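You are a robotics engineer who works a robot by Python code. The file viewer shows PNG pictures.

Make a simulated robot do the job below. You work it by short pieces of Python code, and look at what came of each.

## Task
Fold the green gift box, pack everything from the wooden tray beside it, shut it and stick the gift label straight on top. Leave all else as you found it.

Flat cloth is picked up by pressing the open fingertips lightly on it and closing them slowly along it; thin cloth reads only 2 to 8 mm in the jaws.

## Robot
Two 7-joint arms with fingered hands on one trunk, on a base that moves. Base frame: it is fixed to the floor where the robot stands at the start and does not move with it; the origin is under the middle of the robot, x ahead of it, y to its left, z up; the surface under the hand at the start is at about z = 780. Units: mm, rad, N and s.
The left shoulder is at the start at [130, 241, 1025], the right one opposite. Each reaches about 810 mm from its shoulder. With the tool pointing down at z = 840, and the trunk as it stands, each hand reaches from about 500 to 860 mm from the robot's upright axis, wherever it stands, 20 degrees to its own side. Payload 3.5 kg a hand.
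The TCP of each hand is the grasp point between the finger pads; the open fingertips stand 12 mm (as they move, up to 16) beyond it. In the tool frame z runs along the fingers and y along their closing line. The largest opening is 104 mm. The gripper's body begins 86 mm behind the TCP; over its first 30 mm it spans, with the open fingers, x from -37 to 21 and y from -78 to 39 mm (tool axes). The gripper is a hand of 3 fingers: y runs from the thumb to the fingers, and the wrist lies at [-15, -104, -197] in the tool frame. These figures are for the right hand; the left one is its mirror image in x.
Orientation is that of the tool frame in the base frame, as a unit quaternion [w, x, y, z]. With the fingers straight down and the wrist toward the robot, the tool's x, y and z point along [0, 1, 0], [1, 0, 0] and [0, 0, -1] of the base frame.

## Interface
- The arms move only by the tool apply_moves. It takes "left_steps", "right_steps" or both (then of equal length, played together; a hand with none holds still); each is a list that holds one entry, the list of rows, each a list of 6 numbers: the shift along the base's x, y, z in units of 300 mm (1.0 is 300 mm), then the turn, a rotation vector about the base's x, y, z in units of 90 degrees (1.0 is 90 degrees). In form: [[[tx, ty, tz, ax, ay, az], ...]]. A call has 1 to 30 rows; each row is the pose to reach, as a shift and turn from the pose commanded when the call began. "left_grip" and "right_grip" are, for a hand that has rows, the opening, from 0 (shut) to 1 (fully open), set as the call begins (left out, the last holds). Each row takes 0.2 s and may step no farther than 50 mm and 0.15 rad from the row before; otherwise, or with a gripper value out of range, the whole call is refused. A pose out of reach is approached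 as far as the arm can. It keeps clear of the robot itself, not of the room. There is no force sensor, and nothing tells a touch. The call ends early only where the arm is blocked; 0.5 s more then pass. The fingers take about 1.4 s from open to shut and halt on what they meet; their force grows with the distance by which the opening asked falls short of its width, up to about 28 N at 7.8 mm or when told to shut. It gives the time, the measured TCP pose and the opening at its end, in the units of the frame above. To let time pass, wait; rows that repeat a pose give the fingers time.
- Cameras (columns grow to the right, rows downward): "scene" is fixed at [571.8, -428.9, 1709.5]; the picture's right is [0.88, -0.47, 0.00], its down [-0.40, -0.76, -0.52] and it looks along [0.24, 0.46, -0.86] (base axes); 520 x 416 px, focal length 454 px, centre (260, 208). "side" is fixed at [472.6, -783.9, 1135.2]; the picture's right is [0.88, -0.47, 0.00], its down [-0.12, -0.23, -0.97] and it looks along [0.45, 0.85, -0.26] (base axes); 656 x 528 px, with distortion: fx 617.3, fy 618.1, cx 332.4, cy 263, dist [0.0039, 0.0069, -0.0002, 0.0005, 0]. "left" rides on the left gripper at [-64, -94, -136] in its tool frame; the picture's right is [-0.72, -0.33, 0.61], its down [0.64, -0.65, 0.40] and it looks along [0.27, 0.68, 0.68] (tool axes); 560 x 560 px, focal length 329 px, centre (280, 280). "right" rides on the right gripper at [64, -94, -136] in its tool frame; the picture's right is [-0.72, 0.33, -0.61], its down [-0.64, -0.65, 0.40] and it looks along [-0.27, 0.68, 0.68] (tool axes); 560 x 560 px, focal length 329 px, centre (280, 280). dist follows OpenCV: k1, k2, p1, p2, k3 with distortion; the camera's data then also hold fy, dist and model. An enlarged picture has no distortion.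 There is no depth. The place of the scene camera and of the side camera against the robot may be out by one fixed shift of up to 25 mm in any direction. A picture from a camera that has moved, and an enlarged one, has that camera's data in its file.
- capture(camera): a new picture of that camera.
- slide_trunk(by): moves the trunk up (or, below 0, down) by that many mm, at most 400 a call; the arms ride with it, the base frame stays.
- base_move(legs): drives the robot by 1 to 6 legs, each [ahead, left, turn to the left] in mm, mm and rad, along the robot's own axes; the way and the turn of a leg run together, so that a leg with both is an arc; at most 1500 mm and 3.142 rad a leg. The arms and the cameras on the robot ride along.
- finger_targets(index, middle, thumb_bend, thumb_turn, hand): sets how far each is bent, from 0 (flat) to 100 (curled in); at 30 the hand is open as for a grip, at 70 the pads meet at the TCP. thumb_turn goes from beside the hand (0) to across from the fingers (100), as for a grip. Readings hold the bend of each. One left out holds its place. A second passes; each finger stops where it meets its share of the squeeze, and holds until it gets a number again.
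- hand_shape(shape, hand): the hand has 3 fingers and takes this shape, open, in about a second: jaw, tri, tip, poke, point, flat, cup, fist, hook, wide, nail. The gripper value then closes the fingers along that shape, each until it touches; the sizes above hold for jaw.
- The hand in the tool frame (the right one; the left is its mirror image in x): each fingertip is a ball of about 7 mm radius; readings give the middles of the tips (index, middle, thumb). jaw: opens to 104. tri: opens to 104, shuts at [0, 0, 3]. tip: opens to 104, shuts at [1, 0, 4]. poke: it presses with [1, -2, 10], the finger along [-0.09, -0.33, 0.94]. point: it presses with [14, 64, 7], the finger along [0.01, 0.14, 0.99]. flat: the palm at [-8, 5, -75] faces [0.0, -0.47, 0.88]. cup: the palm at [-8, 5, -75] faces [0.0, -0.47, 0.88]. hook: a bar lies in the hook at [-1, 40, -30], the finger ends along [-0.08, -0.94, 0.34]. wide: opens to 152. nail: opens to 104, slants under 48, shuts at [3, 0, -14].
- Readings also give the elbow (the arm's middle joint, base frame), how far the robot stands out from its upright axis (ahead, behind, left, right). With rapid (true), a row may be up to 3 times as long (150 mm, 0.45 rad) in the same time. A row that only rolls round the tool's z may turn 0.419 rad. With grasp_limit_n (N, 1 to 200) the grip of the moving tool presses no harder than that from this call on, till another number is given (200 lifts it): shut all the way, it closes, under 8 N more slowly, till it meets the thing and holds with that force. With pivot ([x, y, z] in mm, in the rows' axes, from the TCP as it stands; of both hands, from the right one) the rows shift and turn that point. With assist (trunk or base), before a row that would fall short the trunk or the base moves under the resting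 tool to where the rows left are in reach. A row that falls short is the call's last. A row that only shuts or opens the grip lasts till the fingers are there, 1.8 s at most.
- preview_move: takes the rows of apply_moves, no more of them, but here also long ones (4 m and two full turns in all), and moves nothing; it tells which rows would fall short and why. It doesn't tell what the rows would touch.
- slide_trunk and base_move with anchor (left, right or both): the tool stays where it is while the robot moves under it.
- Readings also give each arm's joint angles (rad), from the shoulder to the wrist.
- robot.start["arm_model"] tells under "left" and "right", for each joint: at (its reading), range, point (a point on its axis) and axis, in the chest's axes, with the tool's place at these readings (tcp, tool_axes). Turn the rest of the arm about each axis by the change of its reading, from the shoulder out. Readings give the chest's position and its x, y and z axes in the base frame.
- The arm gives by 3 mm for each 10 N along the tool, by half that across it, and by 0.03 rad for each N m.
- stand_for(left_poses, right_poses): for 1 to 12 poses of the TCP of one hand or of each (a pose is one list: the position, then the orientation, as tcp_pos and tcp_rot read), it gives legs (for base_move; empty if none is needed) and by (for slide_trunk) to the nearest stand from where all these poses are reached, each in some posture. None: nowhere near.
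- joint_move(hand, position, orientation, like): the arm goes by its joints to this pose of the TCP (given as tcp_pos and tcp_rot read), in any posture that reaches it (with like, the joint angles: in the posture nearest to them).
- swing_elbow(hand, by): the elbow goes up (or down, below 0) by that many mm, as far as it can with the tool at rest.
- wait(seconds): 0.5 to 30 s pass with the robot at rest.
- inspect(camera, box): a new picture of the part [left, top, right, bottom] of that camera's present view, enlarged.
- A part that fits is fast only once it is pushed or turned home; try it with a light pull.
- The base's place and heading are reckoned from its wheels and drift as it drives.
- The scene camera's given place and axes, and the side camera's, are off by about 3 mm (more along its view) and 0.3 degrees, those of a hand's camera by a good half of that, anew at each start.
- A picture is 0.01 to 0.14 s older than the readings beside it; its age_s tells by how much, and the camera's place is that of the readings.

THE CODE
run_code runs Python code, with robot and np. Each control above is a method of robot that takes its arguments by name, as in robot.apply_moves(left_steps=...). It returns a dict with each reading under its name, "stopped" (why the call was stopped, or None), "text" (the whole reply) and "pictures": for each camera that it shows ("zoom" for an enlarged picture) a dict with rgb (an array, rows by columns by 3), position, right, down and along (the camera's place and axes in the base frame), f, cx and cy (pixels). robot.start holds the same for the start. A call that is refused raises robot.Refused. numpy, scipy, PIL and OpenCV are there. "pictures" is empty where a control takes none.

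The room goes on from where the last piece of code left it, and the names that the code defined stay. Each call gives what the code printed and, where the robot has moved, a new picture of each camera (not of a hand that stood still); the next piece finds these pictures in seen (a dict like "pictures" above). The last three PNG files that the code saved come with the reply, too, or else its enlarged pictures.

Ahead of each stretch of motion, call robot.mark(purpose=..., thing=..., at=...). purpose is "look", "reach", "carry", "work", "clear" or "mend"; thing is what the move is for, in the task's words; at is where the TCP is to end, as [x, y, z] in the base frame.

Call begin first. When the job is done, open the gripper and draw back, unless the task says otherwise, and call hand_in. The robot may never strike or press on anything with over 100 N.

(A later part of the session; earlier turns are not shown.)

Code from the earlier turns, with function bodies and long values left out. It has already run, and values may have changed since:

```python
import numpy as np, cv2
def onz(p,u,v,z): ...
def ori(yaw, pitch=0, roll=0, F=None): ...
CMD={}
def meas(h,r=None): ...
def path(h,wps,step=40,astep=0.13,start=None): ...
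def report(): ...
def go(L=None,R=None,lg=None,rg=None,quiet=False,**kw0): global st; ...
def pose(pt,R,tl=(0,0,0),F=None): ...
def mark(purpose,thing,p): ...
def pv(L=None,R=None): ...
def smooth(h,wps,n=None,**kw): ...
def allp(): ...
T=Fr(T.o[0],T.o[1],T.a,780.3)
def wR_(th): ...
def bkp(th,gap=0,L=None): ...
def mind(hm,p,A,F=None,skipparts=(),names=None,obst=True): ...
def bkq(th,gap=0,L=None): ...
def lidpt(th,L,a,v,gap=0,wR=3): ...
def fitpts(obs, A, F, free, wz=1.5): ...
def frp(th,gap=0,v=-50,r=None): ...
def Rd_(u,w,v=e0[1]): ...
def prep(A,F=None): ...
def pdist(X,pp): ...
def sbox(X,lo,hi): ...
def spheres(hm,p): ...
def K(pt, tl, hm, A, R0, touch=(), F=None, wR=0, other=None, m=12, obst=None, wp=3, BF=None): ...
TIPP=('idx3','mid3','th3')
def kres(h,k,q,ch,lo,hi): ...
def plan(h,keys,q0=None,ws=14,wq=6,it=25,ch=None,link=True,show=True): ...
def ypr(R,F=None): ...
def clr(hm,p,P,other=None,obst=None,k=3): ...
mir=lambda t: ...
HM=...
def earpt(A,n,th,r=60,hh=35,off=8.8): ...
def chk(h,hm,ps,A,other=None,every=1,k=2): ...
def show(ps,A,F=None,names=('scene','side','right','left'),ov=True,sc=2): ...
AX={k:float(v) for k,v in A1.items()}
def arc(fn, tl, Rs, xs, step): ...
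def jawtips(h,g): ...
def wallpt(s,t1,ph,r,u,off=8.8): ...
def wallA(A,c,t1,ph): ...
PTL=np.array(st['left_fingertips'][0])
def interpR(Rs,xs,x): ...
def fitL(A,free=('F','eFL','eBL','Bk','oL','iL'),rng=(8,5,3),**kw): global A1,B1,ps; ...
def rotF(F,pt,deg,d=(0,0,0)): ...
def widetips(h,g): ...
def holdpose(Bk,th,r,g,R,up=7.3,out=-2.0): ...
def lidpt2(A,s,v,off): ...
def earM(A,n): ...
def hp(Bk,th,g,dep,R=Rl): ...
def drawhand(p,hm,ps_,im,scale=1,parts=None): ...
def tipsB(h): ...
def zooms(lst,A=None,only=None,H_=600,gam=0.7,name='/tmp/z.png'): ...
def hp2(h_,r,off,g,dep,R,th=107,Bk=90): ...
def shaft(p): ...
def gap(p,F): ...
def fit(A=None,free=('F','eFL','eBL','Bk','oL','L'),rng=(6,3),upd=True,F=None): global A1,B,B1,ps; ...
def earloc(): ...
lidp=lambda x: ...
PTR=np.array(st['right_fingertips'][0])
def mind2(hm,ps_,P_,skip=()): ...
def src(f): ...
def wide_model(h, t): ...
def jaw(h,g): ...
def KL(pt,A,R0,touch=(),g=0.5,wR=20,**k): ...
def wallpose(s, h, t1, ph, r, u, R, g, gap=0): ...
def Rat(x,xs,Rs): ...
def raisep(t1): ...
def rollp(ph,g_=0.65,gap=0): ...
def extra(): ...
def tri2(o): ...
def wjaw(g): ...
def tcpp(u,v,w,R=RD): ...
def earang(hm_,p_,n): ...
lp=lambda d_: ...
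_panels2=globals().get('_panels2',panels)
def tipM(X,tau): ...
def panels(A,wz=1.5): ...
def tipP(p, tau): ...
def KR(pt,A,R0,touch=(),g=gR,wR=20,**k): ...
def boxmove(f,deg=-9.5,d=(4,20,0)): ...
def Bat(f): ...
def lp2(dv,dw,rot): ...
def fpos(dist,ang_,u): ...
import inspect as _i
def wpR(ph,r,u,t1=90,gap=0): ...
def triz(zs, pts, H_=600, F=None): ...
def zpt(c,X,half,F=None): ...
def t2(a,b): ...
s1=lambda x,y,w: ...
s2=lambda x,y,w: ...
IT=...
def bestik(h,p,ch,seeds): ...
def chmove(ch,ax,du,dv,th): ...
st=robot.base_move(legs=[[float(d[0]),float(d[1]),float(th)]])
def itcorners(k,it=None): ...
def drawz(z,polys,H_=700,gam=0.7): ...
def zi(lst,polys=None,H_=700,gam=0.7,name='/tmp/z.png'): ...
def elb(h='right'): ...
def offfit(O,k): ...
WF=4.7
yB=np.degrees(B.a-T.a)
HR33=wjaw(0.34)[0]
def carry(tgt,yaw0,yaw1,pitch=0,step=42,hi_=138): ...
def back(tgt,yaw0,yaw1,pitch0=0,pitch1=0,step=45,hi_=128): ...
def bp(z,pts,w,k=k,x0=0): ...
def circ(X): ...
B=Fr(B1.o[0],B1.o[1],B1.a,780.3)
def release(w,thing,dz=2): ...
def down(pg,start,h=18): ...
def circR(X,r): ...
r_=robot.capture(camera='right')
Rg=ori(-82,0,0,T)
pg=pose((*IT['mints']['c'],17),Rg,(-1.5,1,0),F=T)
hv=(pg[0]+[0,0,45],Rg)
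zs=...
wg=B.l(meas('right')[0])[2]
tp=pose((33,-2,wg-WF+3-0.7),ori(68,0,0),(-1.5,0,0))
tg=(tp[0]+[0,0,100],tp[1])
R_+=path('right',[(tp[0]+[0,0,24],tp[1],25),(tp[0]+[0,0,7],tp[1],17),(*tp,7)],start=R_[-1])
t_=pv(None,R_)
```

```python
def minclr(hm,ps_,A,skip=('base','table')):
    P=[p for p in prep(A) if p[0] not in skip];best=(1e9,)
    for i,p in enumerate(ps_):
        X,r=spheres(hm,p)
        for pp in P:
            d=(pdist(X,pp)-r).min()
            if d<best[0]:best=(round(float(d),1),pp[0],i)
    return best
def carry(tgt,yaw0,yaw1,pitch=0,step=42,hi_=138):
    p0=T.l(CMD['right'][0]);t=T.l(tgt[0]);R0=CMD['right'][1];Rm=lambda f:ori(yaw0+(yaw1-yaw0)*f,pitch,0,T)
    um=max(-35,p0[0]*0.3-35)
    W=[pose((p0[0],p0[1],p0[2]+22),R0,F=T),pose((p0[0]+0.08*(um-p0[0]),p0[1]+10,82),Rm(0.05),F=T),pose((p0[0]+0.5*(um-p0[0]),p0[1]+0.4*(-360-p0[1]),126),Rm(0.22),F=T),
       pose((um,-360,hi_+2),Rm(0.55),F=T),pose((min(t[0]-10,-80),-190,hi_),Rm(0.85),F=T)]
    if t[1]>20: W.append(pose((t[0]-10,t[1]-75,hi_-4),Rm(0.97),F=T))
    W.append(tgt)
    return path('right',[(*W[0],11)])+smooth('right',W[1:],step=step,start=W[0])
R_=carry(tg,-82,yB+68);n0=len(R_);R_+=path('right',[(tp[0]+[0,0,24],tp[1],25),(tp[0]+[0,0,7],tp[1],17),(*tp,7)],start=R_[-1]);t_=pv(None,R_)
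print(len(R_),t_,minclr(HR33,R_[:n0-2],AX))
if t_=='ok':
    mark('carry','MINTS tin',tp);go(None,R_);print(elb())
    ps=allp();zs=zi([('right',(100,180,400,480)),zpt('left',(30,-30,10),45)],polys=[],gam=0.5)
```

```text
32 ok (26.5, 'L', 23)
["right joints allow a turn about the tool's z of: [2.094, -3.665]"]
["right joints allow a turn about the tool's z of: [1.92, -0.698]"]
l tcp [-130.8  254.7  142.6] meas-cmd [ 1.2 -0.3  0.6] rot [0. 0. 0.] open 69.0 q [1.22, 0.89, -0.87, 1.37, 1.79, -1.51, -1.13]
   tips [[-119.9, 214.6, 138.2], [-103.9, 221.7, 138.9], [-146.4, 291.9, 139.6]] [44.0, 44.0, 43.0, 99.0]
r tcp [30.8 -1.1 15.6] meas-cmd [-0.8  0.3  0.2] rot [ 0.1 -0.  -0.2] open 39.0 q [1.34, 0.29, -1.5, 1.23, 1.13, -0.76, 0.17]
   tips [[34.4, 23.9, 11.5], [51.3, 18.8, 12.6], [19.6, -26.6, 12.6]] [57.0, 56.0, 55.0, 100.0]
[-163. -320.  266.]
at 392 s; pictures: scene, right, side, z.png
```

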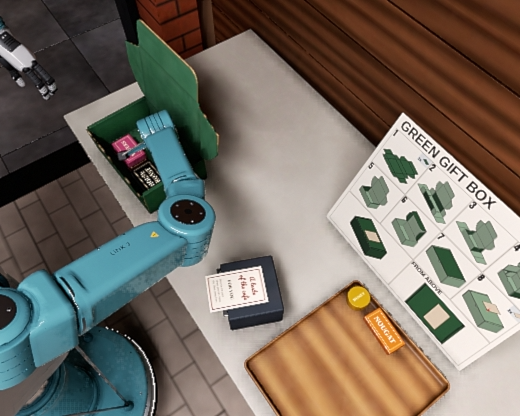

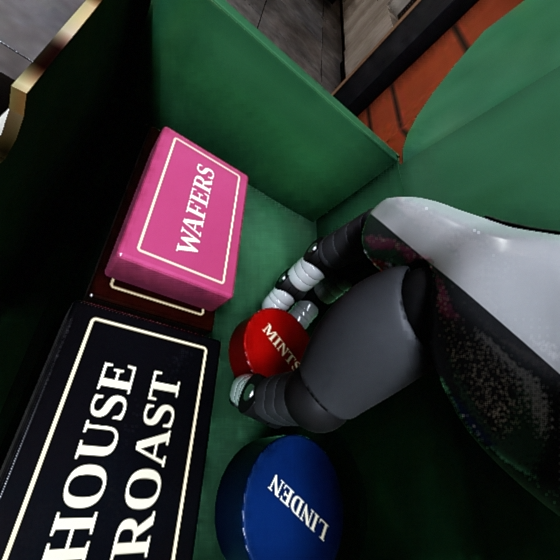

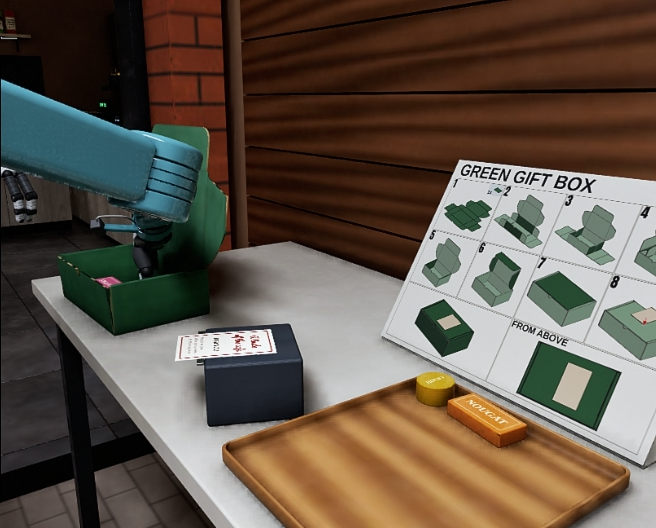

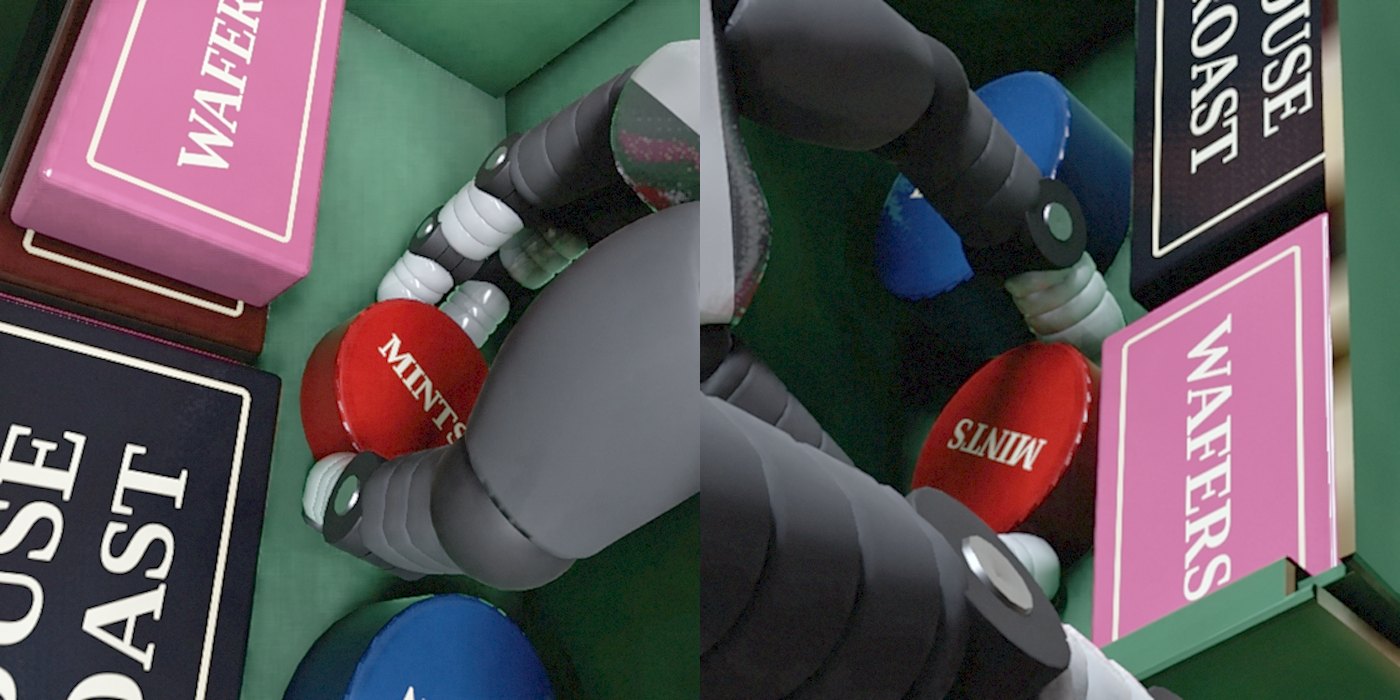

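```python
def back(tgt,yaw0,yaw1,pitch0=0,pitch1=0,step=45,hi_=128):
    p0=T.l(CMD['right'][0]);t=T.l(tgt[0]);R0=CMD['right'][1];Rm=lambda f:ori(yaw0+(yaw1-yaw0)*f,pitch0+(pitch1-pitch0)*f,0,T)
    um=max(-35,t[0]*0.3-35)
    W=[pose((p0[0],p0[1],p0[2]+26),R0,F=T),pose((p0[0]-3,p0[1]-3,100),R0,F=T),pose((p0[0]-12,p0[1]-60,hi_-2),Rm(0.04),F=T)]
    if p0[1]>-60: W.append(pose((min(p0[0]-10,-80),-190,hi_),Rm(0.18),F=T))
    W+=[pose((um,-360,hi_),Rm(0.5),F=T),pose((t[0]+0.4*(um-t[0]),t[1]+0.35*(-360-t[1]),hi_-8),Rm(0.88),F=T),tgt]
    return path('right',[(*W[0],13)])+smooth('right',W[1:],step=step,start=W[0])
IT['mints']['gone']=1
Rg=ori(0,5,0,T);p1=pose((*IT['honey']['c'],28),Rg,(-1.5,0,0),F=T);hv=(p1[0]+[0,0,45],Rg)
R_=back(hv,yB+68,0,0,5);R_+=down(p1,R_[-1],16)
t_=pv(None,R_);print(len(R_),t_,minclr(wjaw(0.35)[0],R_[4:],AX))
if t_=='ok':
    release(51,'MINTS tin',0);print(st['right_opening'])
    mark('reach','HONEY tin',p1);go(None,R_[:4],quiet=True);go(None,R_[4:-2],rg=57/152,quiet=True);report();print(elb())
    ps=allp();zs=zi([('right',(150,200,400,450)),('side',(380,330,500,430)),zpt('scene',(-10,0,20),45)],gam=0.7,H_=600)
```

```text
23 ok (29.1, 'oR', 2)
50.1
l tcp [-130.8  254.7  142.6] meas-cmd [ 1.2 -0.3  0.6] rot [0. 0. 0.] open 69.0 q [1.22, 0.89, -0.86, 1.38, 1.79, -1.51, -1.13]
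   tips [[-119.9, 214.6, 138.2], [-103.9, 221.7, 138.9], [-146.4, 291.9, 139.6]] [44.0, 44.0, 43.0, 99.0]
r tcp [ 146.2 -589.9   44.7] meas-cmd [ 1.  -1.6  0.7] rot [-0.1  0.1 -0.1] open 55.5 q [1.13, 1.47, -1.4, 1.48, 0.96, -0.53, 0.85]
   tips [[181.9, -585.4, 43.2], [180.8, -602.7, 44.0], [109.8, -588.7, 38.7]] [48.0, 49.0, 50.0, 100.0]
[-276. -627.  348.]
at 398 s; pictures: scene, right, side
```

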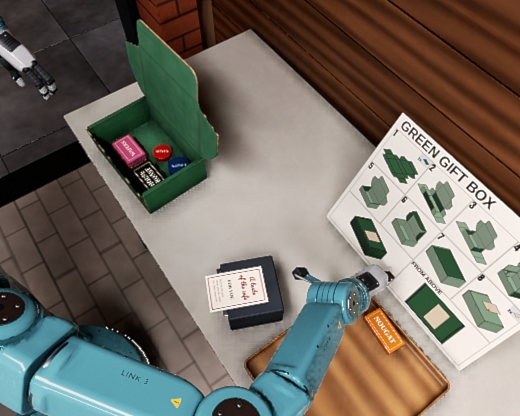

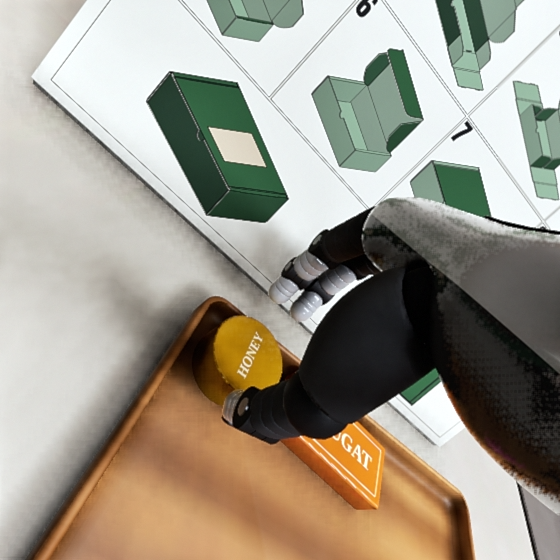

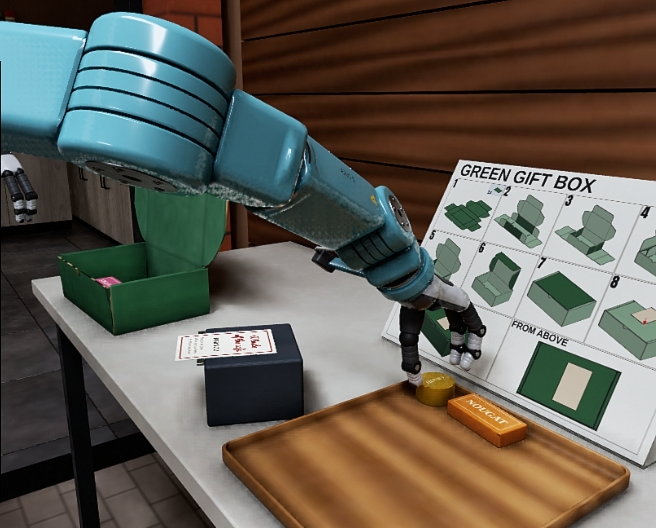

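View /tmp/z.png

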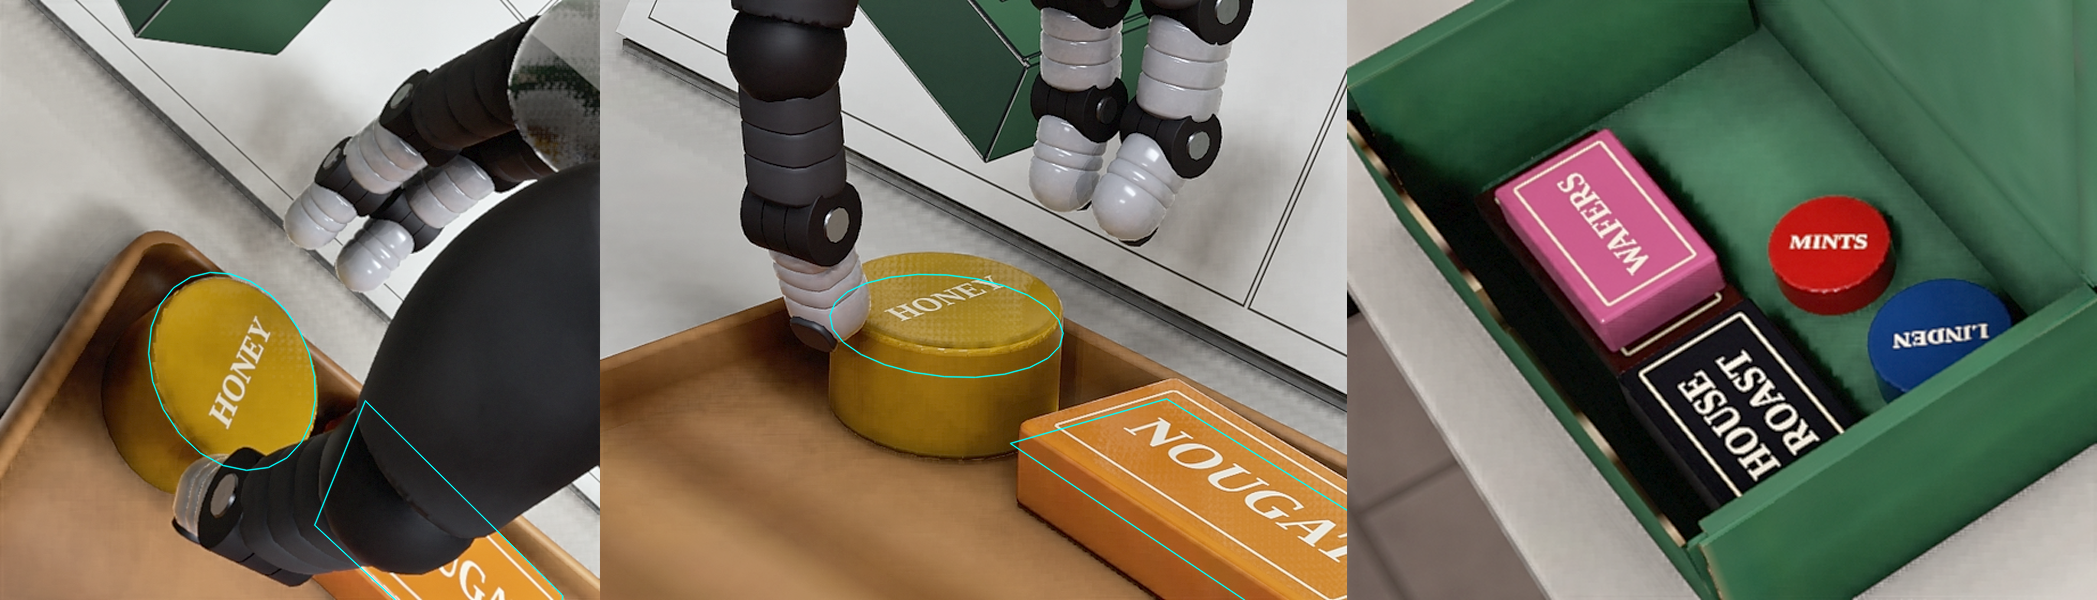

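```python
q=lambda du,w:(p1[0]+T.R@np.array([du,1.3,w-28]),Rg)
R_=[q(-4,35),q(-6,28.2),q(-13,28),q(-20,27),q(-25,21.5)]
print(pv(None,R_));mark('reach','HONEY tin',R_[-1]);go(None,R_)
go(None,[R_[-1]],rg=0,grasp_limit_n=14)
ps=allp();zs=zi([('right',(150,200,400,450)),('side',(370,330,490,430))],gam=0.7,H_=700,polys=[])
```

```text
ok
["right joints allow a turn about the tool's z of: [2.443, 0.0]"]
l tcp [-130.9  254.8  142.5] meas-cmd [ 1.1 -0.2  0.5] rot [0. 0. 0.] open 69.0 q [1.22, 0.89, -0.86, 1.37, 1.79, -1.51, -1.13]
   tips [[-120.0, 214.6, 138.1], [-104.0, 221.7, 138.8], [-146.5, 291.9, 139.5]] [44.0, 44.0, 43.0, 99.0]
r tcp [ 119.6 -585.6   23.3] meas-cmd [-0.7 -0.2  1.8] rot [-0.2 -0.  -0.1] open 55.9 q [1.06, 1.5, -1.42, 1.57, 0.78, -0.48, 1.06]
   tips [[155.4, -581.2, 21.9], [154.2, -598.5, 22.6], [83.2, -584.5, 17.3]] [48.0, 48.0, 50.0, 100.0]
["right joints allow a turn about the tool's z of: [2.443, 0.0]"]
l tcp [-130.9  254.8  142.6] meas-cmd [ 1.1 -0.2  0.6] rot [0. 0. 0.] open 69.0 q [1.22, 0.89, -0.86, 1.37, 1.79, -1.51, -1.13]
   tips [[-120.0, 214.6, 138.2], [-104.0, 221.7, 138.9], [-146.5, 291.9, 139.6]] [44.0, 44.0, 43.0, 99.0]
r tcp [ 119.9 -586.1   23. ] meas-cmd [-0.5 -0.7  1.5] rot [-0.1  0.1 -0.1] open 37.9 q [1.06, 1.5, -1.42, 1.57, 0.78, -0.49, 1.06]
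   tips [[147.2, -581.2, 21.9], [145.5, -599.0, 21.9], [92.8, -583.8, 17.2]] [56.0, 54.0, 56.0, 100.0]
at 401 s; pictures: scene, right, side, z.png
```

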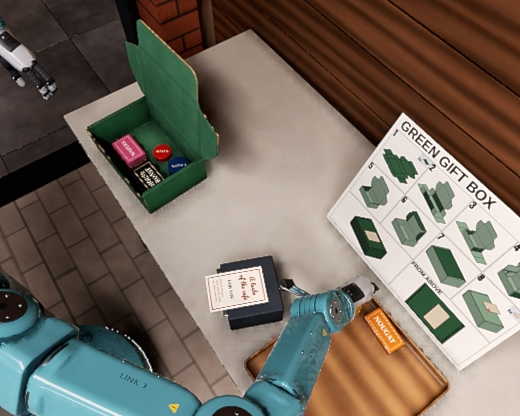

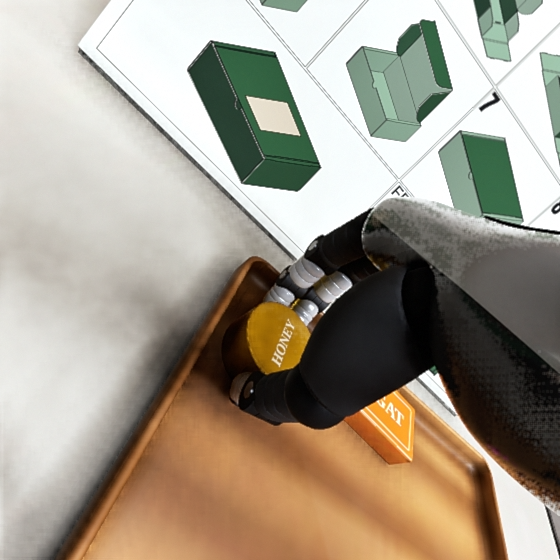

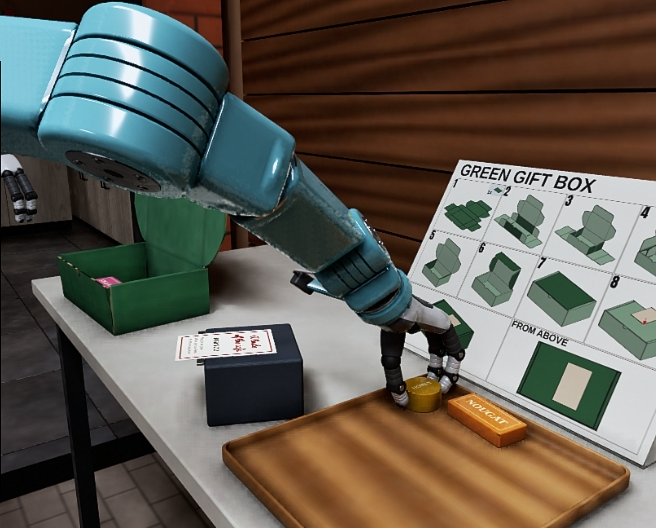

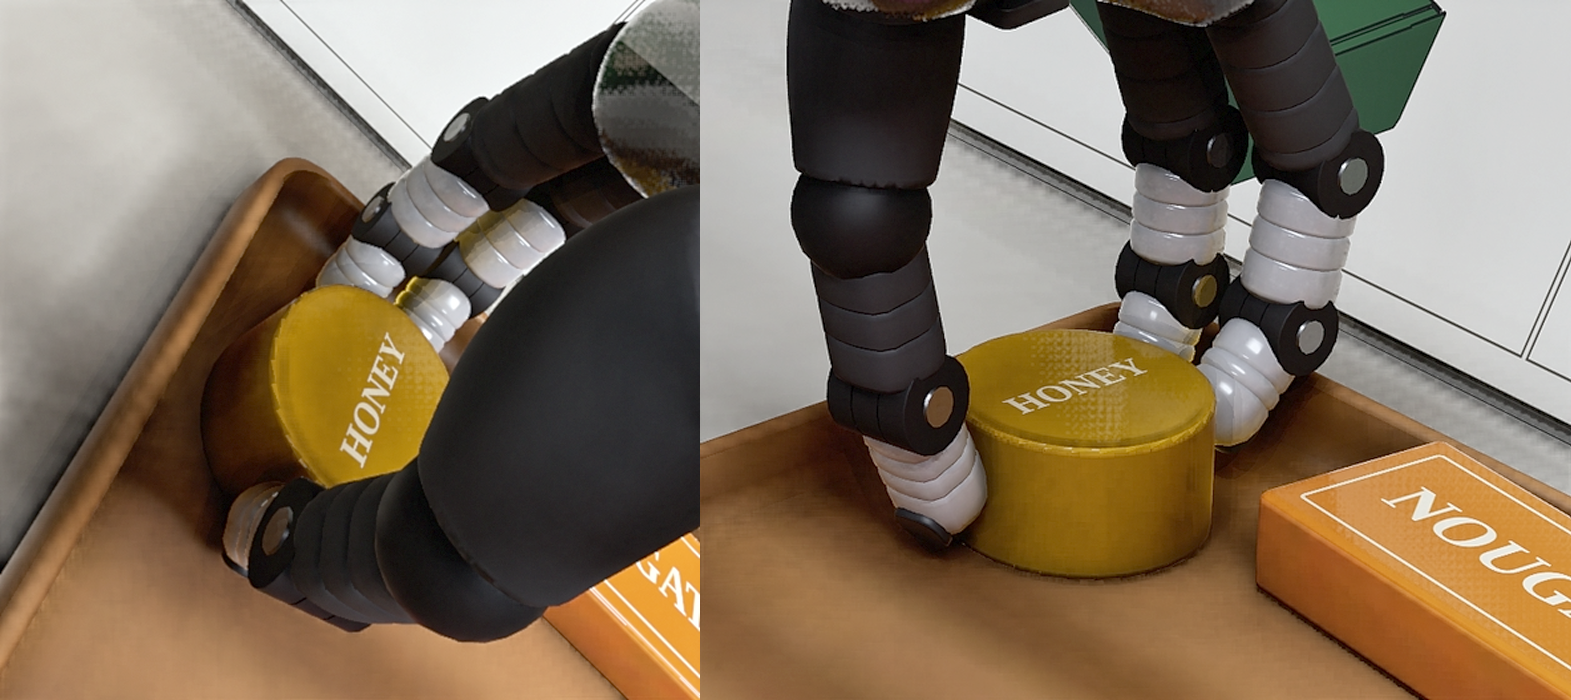

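```python
tp=pose((33,58,20.6),ori(61,5,0),(-1.5,0,0));tg=(tp[0]+[0,0,98],tp[1])
R_=carry(tg,0,yB+61,5);n0=len(R_);R_+=path('right',[(tp[0]+[0,0,24],tp[1],25),(tp[0]+[0,0,7],tp[1],17),(*tp,7)],start=R_[-1]);t_=pv(None,R_)
print(len(R_),t_,minclr(wjaw(0.27)[0],R_[:n0-2],AX),minclr(wjaw(0.27)[0],R_,AX),minclr(wjaw(0.33)[0],R_[-5:],AX))
if t_=='ok':
    mark('carry','HONEY tin',tp);go(None,R_);print(elb())
    ps=allp();zs=zi([('right',(100,180,400,480)),zpt('left',(30,10,10),45)],polys=[],gam=0.5)
```

```text
25 ok (26.7, 'L', 17) (7.1, 'Bk', 22) (5.7, 'Bk', 4)
["right joints allow a turn about the tool's z of: [1.396, -0.698]"]
l tcp [-130.8  254.7  142.6] meas-cmd [ 1.2 -0.3  0.6] rot [0. 0. 0.] open 69.0 q [1.22, 0.89, -0.87, 1.37, 1.79, -1.51, -1.13]
   tips [[-119.9, 214.6, 138.2], [-103.9, 221.7, 138.9], [-146.4, 291.9, 139.6]] [44.0, 44.0, 43.0, 99.0]
r tcp [30.3 58.2 21.5] meas-cmd [-1.4 -0.6  0.9] rot [ 0.4  0.1 -0. ] open 37.6 q [1.27, 0.13, -1.38, 1.11, 0.87, -0.76, 0.36]
   tips [[37.7, 84.5, 19.5], [53.0, 75.8, 20.5], [16.2, 35.1, 15.5]] [56.0, 55.0, 56.0, 100.0]
[-185. -280.  250.]
at 406 s; pictures: scene, right, side, z.png
```

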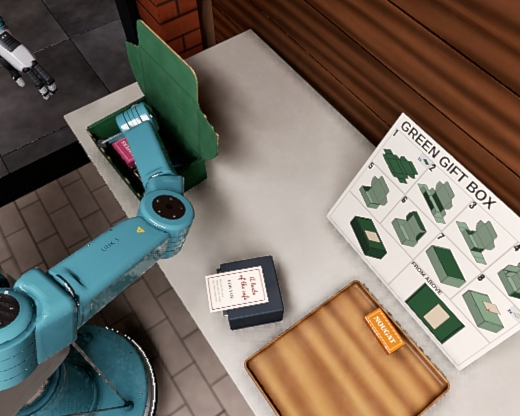

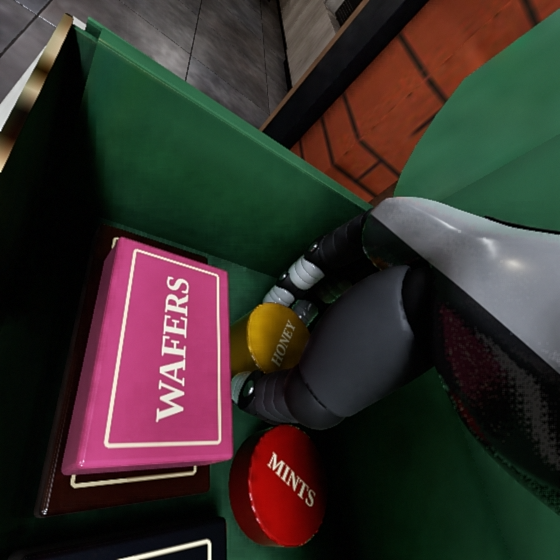

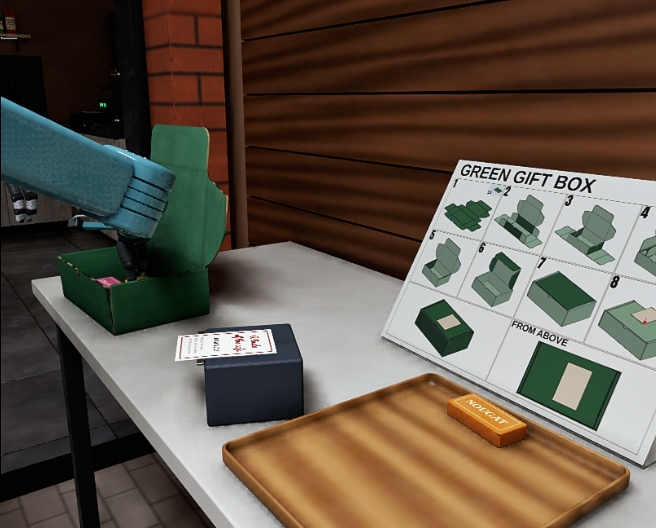

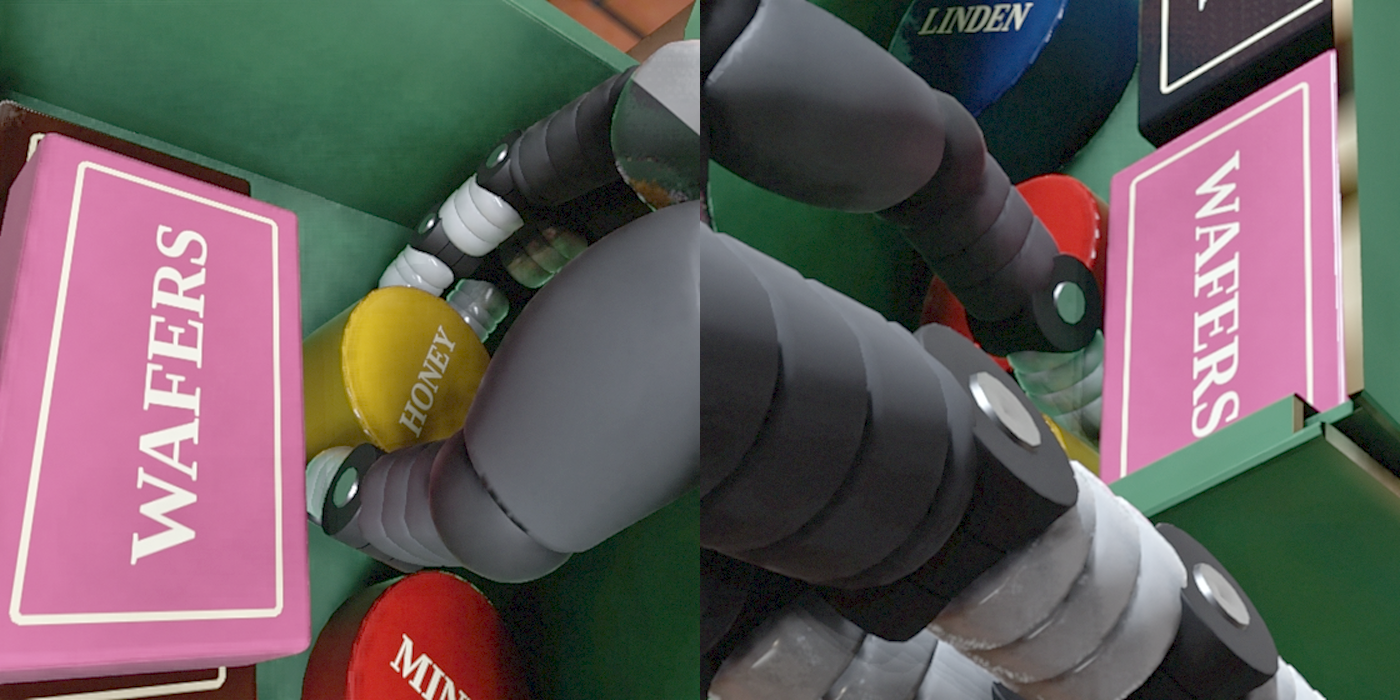

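```python
IT['honey']['gone']=1;IT['nougat']['c']=(85,-616.6)
Rg=ori(-96.8,0,0,T);pg=pose((*IT['nougat']['c'],17.5),Rg,(-1,0,0),F=T);hv=(pg[0]+[0,0,45],Rg)
R_=back(hv,yB+61,-96.8,5,0);R_+=down(pg,R_[-1],16)
t_=pv(None,R_);print(len(R_),t_,minclr(wjaw(0.33)[0],R_[:6],AX),minclr(wjaw(0.66)[0],R_[6:],AX))
if t_=='ok':
    release(49,'HONEY tin',0);print(st['right_opening'])
    mark('reach','NOUGAT box',pg);go(None,R_[:6],quiet=True);go(None,R_[6:-2],rg=100/152,quiet=True);report();print(elb())
    ps=allp();zs=zi([('right',(130,200,400,470)),('side',(420,350,560,460)),zpt('scene',(-10,0,20),45)],gam=0.7,H_=600)
```

```text
32 ok (5.7, 'Bk', 0) (16.7, 'L', 0)
48.1
l tcp [-130.9  254.9  142.6] meas-cmd [ 1.1 -0.1  0.6] rot [0. 0. 0.] open 69.0 q [1.22, 0.89, -0.86, 1.37, 1.79, -1.51, -1.13]
   tips [[-120.0, 214.7, 138.2], [-104.0, 221.8, 138.9], [-146.4, 292.0, 139.6]] [44.0, 44.0, 43.0, 99.0]
r tcp [ 137.5 -669.3   35.1] meas-cmd [-0.6  1.1  1.6] rot [-0.2  0.3 -0.3] open 98.0 q [1.2, 0.96, -1.09, 0.75, 0.73, -1.57, 1.9]
   tips [[133.6, -725.9, 31.1], [116.3, -723.3, 31.3], [148.5, -612.8, 33.4]] [32.0, 32.0, 33.0, 98.0]
[-191. -520.  293.]
at 415 s; pictures: scene, right, side
```

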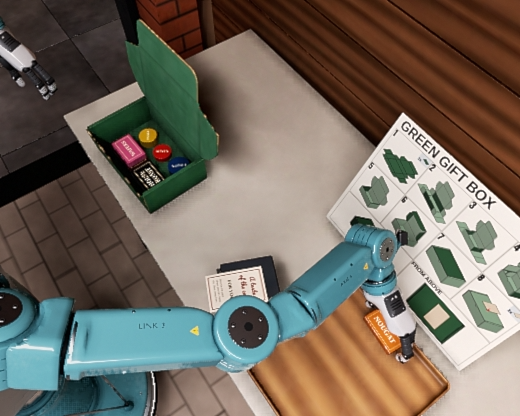

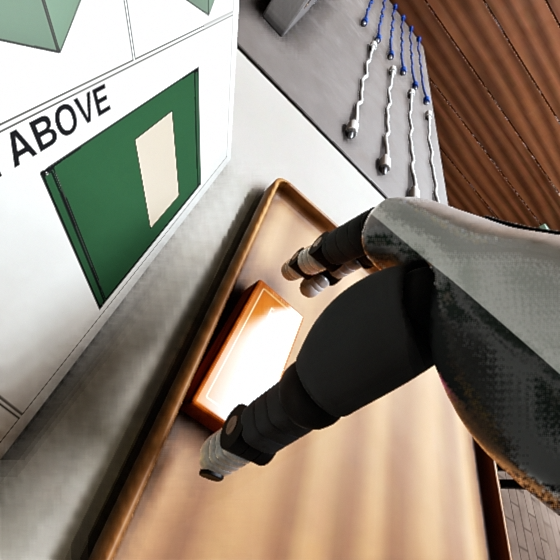

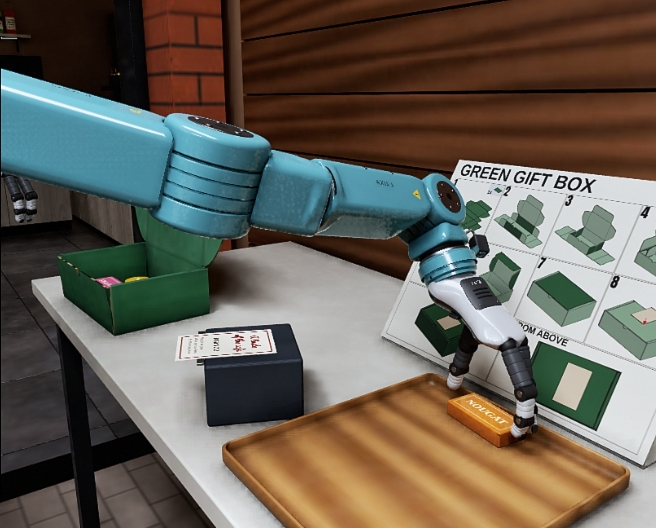

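View /tmp/z.png

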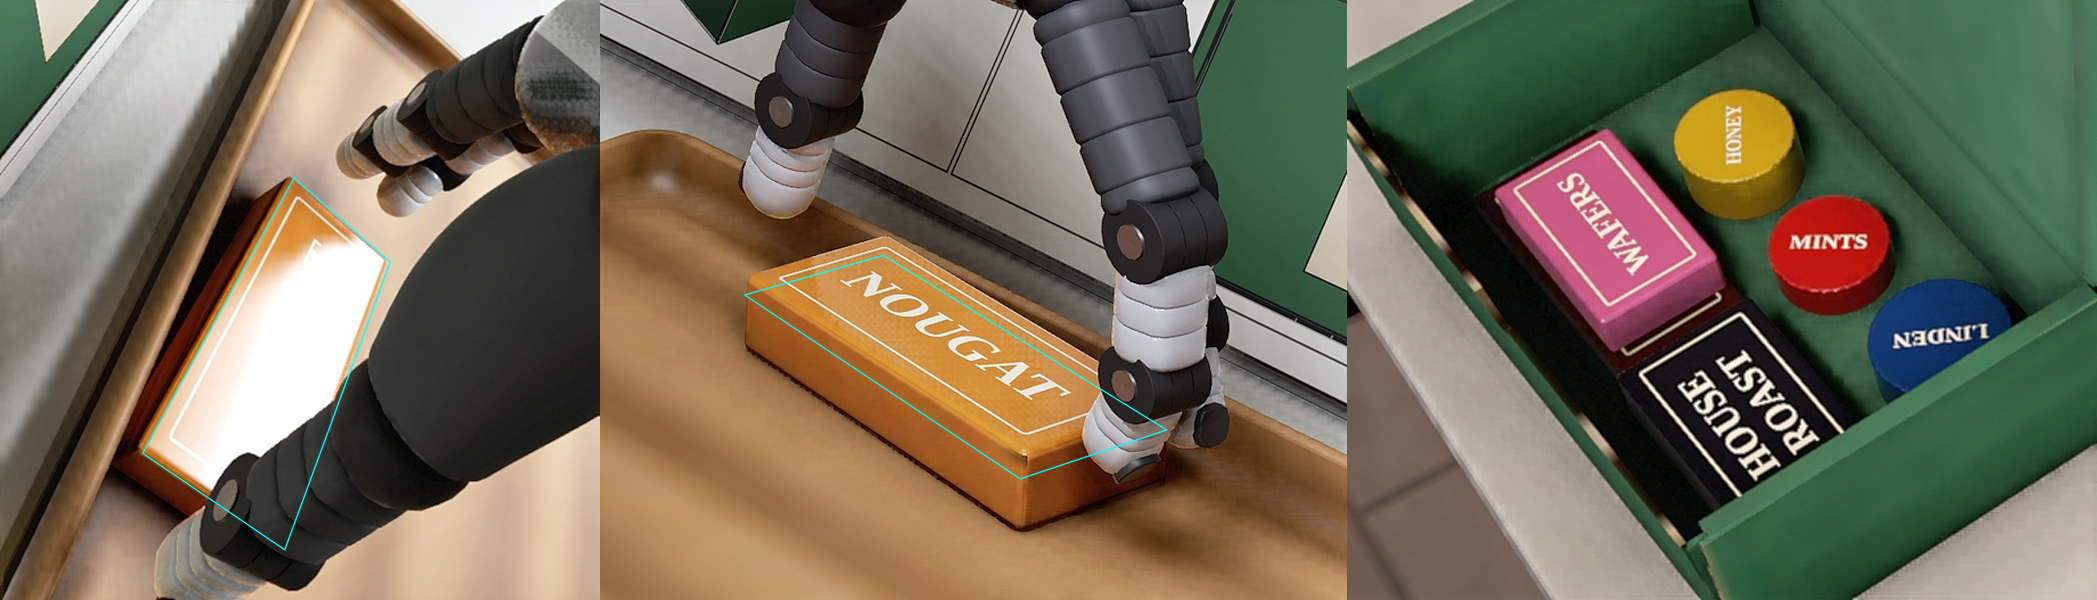

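```python
pg=(pg[0]+[0,0,-0.7],pg[1]);go(None,[R_[-2],pg],quiet=True);go(None,[pg],rg=0,grasp_limit_n=14)
wg=B.l(meas('right')[0])[2]
tp=pose((-7,-62,wg-WF+24.8-0.8),ori(0,0,0),(-1,0,0));tg=(tp[0]+[0,0,80],tp[1])
R_=carry(tg,-96.8,yB);n0=len(R_);R_+=path('right',[(tp[0]+[0,0,24],tp[1],28),(tp[0]+[0,0,7],tp[1],17),(*tp,7)],start=R_[-1]);t_=pv(None,R_)
print(len(R_),t_,minclr(wjaw(0.55)[0],R_[:n0-1],AX),minclr(wjaw(0.6)[0],R_[n0-1:],AX))
if t_=='ok' and 70<st['right_opening']<86:
    mark('carry','NOUGAT box',tp);go(None,R_);print(elb())
ps=allp();zs=zi([('right',(100,180,400,480)),zpt('left',(0,-50,30),45)],polys=[],gam=0.5)
```

```text
["right joints allow a turn about the tool's z of: [0.175, -1.571]"]
l tcp [-130.9  254.8  142.6] meas-cmd [ 1.1 -0.2  0.6] rot [0. 0. 0.] open 69.0 q [1.22, 0.89, -0.86, 1.37, 1.79, -1.51, -1.13]
   tips [[-120.0, 214.6, 138.2], [-104.0, 221.7, 138.9], [-146.5, 291.9, 139.6]] [44.0, 44.0, 43.0, 99.0]
r tcp [ 136.9 -670.3   16.6] meas-cmd [-1.2  0.2 -0.2] rot [-0.1  0.1 -0.3] open 81.7 q [1.18, 0.93, -1.09, 0.69, 0.72, -1.53, 1.9]
   tips [[134.0, -718.2, 12.7], [116.8, -716.8, 13.3], [145.7, -625.0, 13.1]] [38.0, 38.0, 40.0, 98.0]
24 ok (27.0, 'L', 18) (14.0, 'F', 4)
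["right joints allow a turn about the tool's z of: [1.571, -1.222]"]
l tcp [-131.3  254.6  143. ] meas-cmd [ 0.7 -0.4  1. ] rot [ 0.  -0.1  0. ] open 69.0 q [1.22, 0.89, -0.87, 1.37, 1.79, -1.51, -1.13]
   tips [[-120.4, 214.5, 138.6], [-104.4, 221.6, 139.3], [-146.9, 291.8, 140.0]] [44.0, 44.0, 43.0, 99.0]
r tcp [ -6.8 -60.4  38.1] meas-cmd [0.2 0.6 2.2] rot [-0.1 -0.2  0.1] open 80.6 q [1.43, 0.26, -1.68, 1.63, 0.63, -1.56, 1.81]
   tips [[40.9, -54.3, 34.3], [40.9, -70.9, 34.8], [-53.4, -60.0, 35.7]] [38.0, 38.0, 40.0, 99.0]
[-162. -311.  288.]
at 422 s; pictures: scene, right, side, z.png
```

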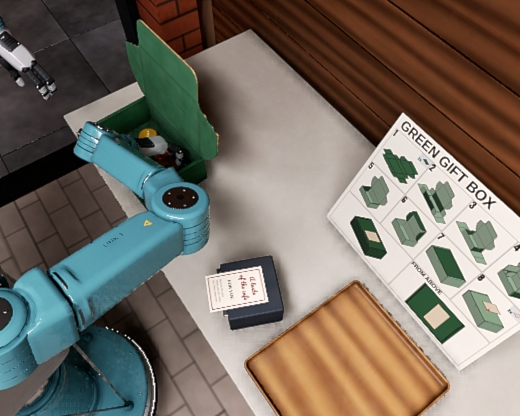

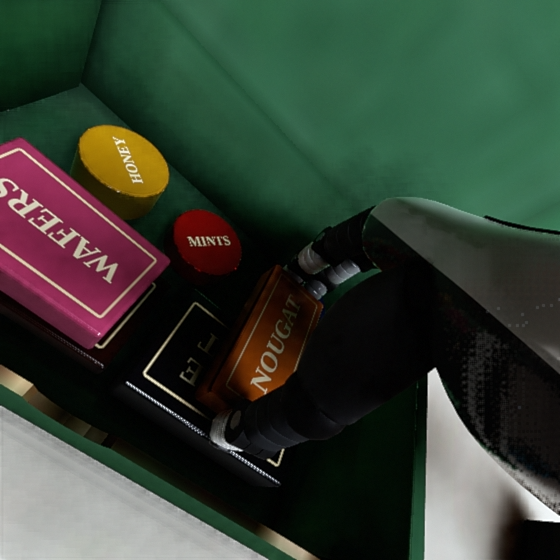

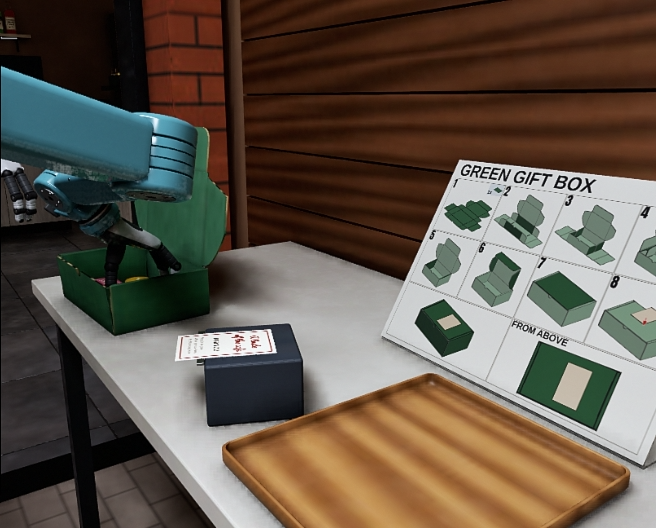

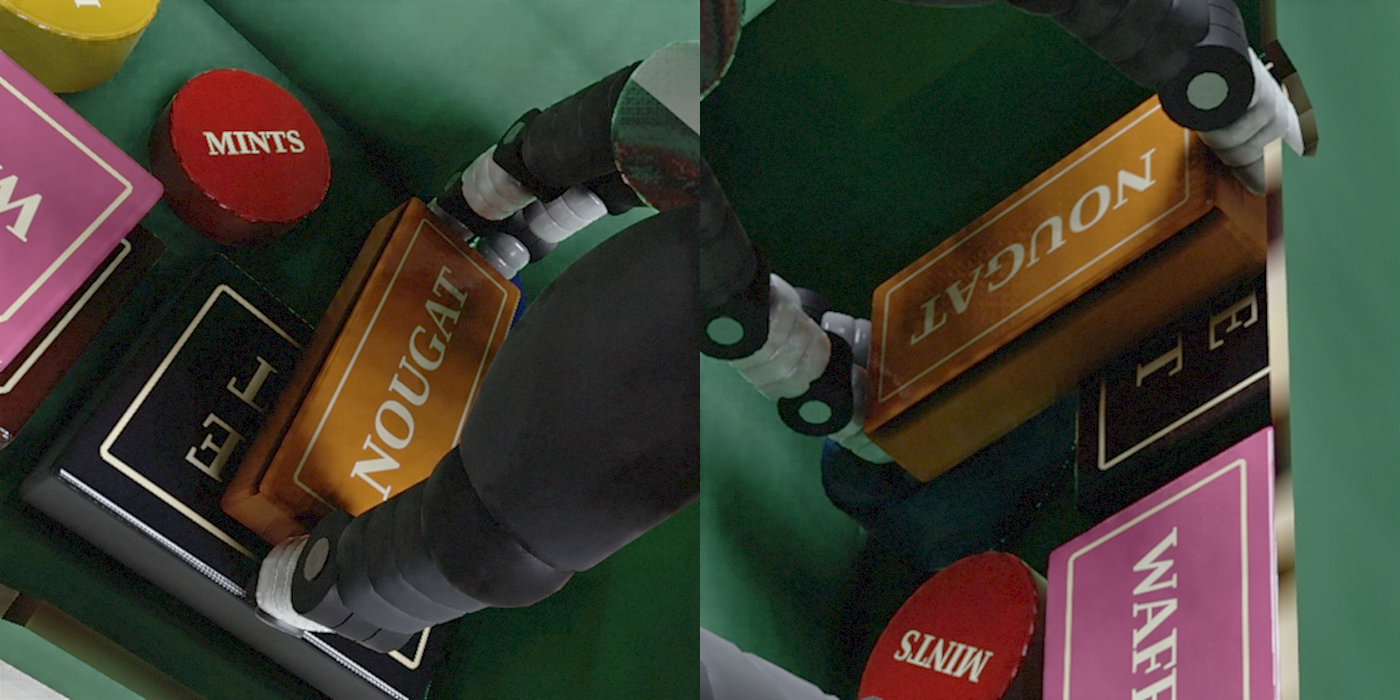

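```python
IT['nougat']['gone']=1
P=panels({**AX,'Bk':90,'L':0,'F':90})
for k_ in('L','T','wR','F','Bk','iR','sR'):print(k_,np.round(P[k_],1).tolist())
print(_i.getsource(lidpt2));print(PTL,PTR,TIPP)
for key in[('right','point'),('right','flat')]:
    C,r,nm=HM[key];print(key)
    for n_ in dict.fromkeys(nm):
        m=np.array([x==n_ for x in nm]);print('  ',n_,m.sum(),np.round(C[m][0]),np.round(C[m][-1]),np.round(r[m][[0,-1]]))
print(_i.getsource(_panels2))
```

```text
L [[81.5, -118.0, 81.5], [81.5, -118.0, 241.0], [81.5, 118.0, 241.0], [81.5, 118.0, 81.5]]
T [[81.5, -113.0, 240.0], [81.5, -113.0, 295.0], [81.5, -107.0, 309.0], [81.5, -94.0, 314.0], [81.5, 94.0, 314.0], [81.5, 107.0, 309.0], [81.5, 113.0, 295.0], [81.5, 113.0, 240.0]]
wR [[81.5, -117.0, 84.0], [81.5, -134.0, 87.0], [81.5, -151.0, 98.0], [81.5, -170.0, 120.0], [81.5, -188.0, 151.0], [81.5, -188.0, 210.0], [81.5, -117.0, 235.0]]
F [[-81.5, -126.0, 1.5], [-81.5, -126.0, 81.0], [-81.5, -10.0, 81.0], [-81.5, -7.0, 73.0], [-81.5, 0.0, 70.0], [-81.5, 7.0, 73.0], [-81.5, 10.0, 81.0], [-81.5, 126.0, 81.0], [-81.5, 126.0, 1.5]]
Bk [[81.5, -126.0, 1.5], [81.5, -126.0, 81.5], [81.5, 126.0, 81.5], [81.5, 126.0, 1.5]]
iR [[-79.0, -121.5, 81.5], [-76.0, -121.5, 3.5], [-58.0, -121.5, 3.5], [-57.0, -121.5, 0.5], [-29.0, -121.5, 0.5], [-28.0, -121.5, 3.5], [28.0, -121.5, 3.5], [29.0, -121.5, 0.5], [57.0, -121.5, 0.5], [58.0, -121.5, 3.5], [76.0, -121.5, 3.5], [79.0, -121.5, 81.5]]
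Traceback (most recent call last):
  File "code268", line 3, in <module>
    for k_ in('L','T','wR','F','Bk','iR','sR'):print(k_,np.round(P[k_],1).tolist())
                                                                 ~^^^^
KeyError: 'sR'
at 422 s; pictures: none, as the robot has not moved
```

```python
print(P.keys()); print(PTL,PTR,TIPP)
for key in[('right','point'),('right','flat')]:
    C,r,nm=HM[key];print(key)
    for n_ in dict.fromkeys(nm):
        m=np.array([x==n_ for x in nm]);print('  ',n_,m.sum(),np.round(C[m][0]),np.round(C[m][-1]),np.round(r[m][[0,-1]]))
```

```text
dict_keys(['base', 'F', 'Bk', 'L', 'T', 'eFL', 'eBL', 'wL', 'oL', 'iL', 'slotL1', 'slotL-1', 'eFR', 'eBR', 'wR', 'oR', 'iR', 'slotR1', 'slotR-1'])
[-13.5  63.1   0.1] [14.2 62.6 -0.3] ('idx3', 'mid3', 'th3')
('right', 'point')
   idx1 6 [ 12.  30. -80.] [ 13.  55. -41.] [10. 10.]
   idx2 4 [ 13.  55. -41.] [ 14.  62. -16.] [10.  8.]
   idx3 3 [ 14.  62. -16.] [14. 63. -0.] [8. 7.]
   mid1 7 [-11.  35. -82.] [-10.  17. -33.] [10. 10.]
   mid2 5 [-10.  17. -33.] [-10. -10. -43.] [10.  8.]
   mid3 3 [-10. -10. -43.] [-10.  -8. -58.] [8. 7.]
   th1 5 [ 13. -28. -95.] [ 27. -19. -56.] [17. 13.]
   th2 5 [ 27. -19. -56.] [ 29.   7. -31.] [11. 10.]
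   th3 4 [ 29.   7. -31.] [ 18.  31. -27.] [9. 8.]
   palm 16 [-12.  22. -90.] [   0.  -52. -126.] [15. 24.]
   flange 2 [ -15.  -65. -145.] [ -15.  -85. -172.] [35. 38.]
   wrist 1 [ -15. -104. -197.] [ -15. -104. -197.] [58. 58.]
   cam 13 [  64.  -94. -136.] [  18.  -72. -150.] [17.  6.]
('right', 'flat')
   idx1 6 [ 12.  30. -80.] [ 11.  69. -56.] [10. 10.]
   idx2 4 [ 11.  69. -56.] [ 11.  86. -36.] [10.  8.]
   idx3 3 [ 11.  86. -36.] [ 11.  92. -22.] [8. 7.]
   mid1 7 [-11.  35. -82.] [-11.  79. -54.] [10. 10.]
   mid2 5 [-11.  79. -54.] [-11.  99. -33.] [10.  8.]
   mid3 3 [-11.  99. -33.] [-11. 107. -19.] [8. 7.]
   th1 5 [ 18. -28. -95.] [ 39.   1. -68.] [17. 13.]
   th2 5 [ 39.   1. -68.] [ 46.  33. -51.] [11. 10.]
   th3 4 [ 46.  33. -51.] [ 40.  57. -47.] [9. 8.]
   palm 16 [-12.  22. -90.] [   0.  -52. -126.] [15. 24.]
   flange 2 [ -15.  -65. -145.] [ -15.  -85. -172.] [35. 38.]
   wrist 1 [ -15. -104. -197.] [ -15. -104. -197.] [58. 58.]
   cam 13 [  64.  -94. -136.] [  18.  -72. -150.] [17.  6.]
at 422 s; pictures: none, as the robot has not moved
```

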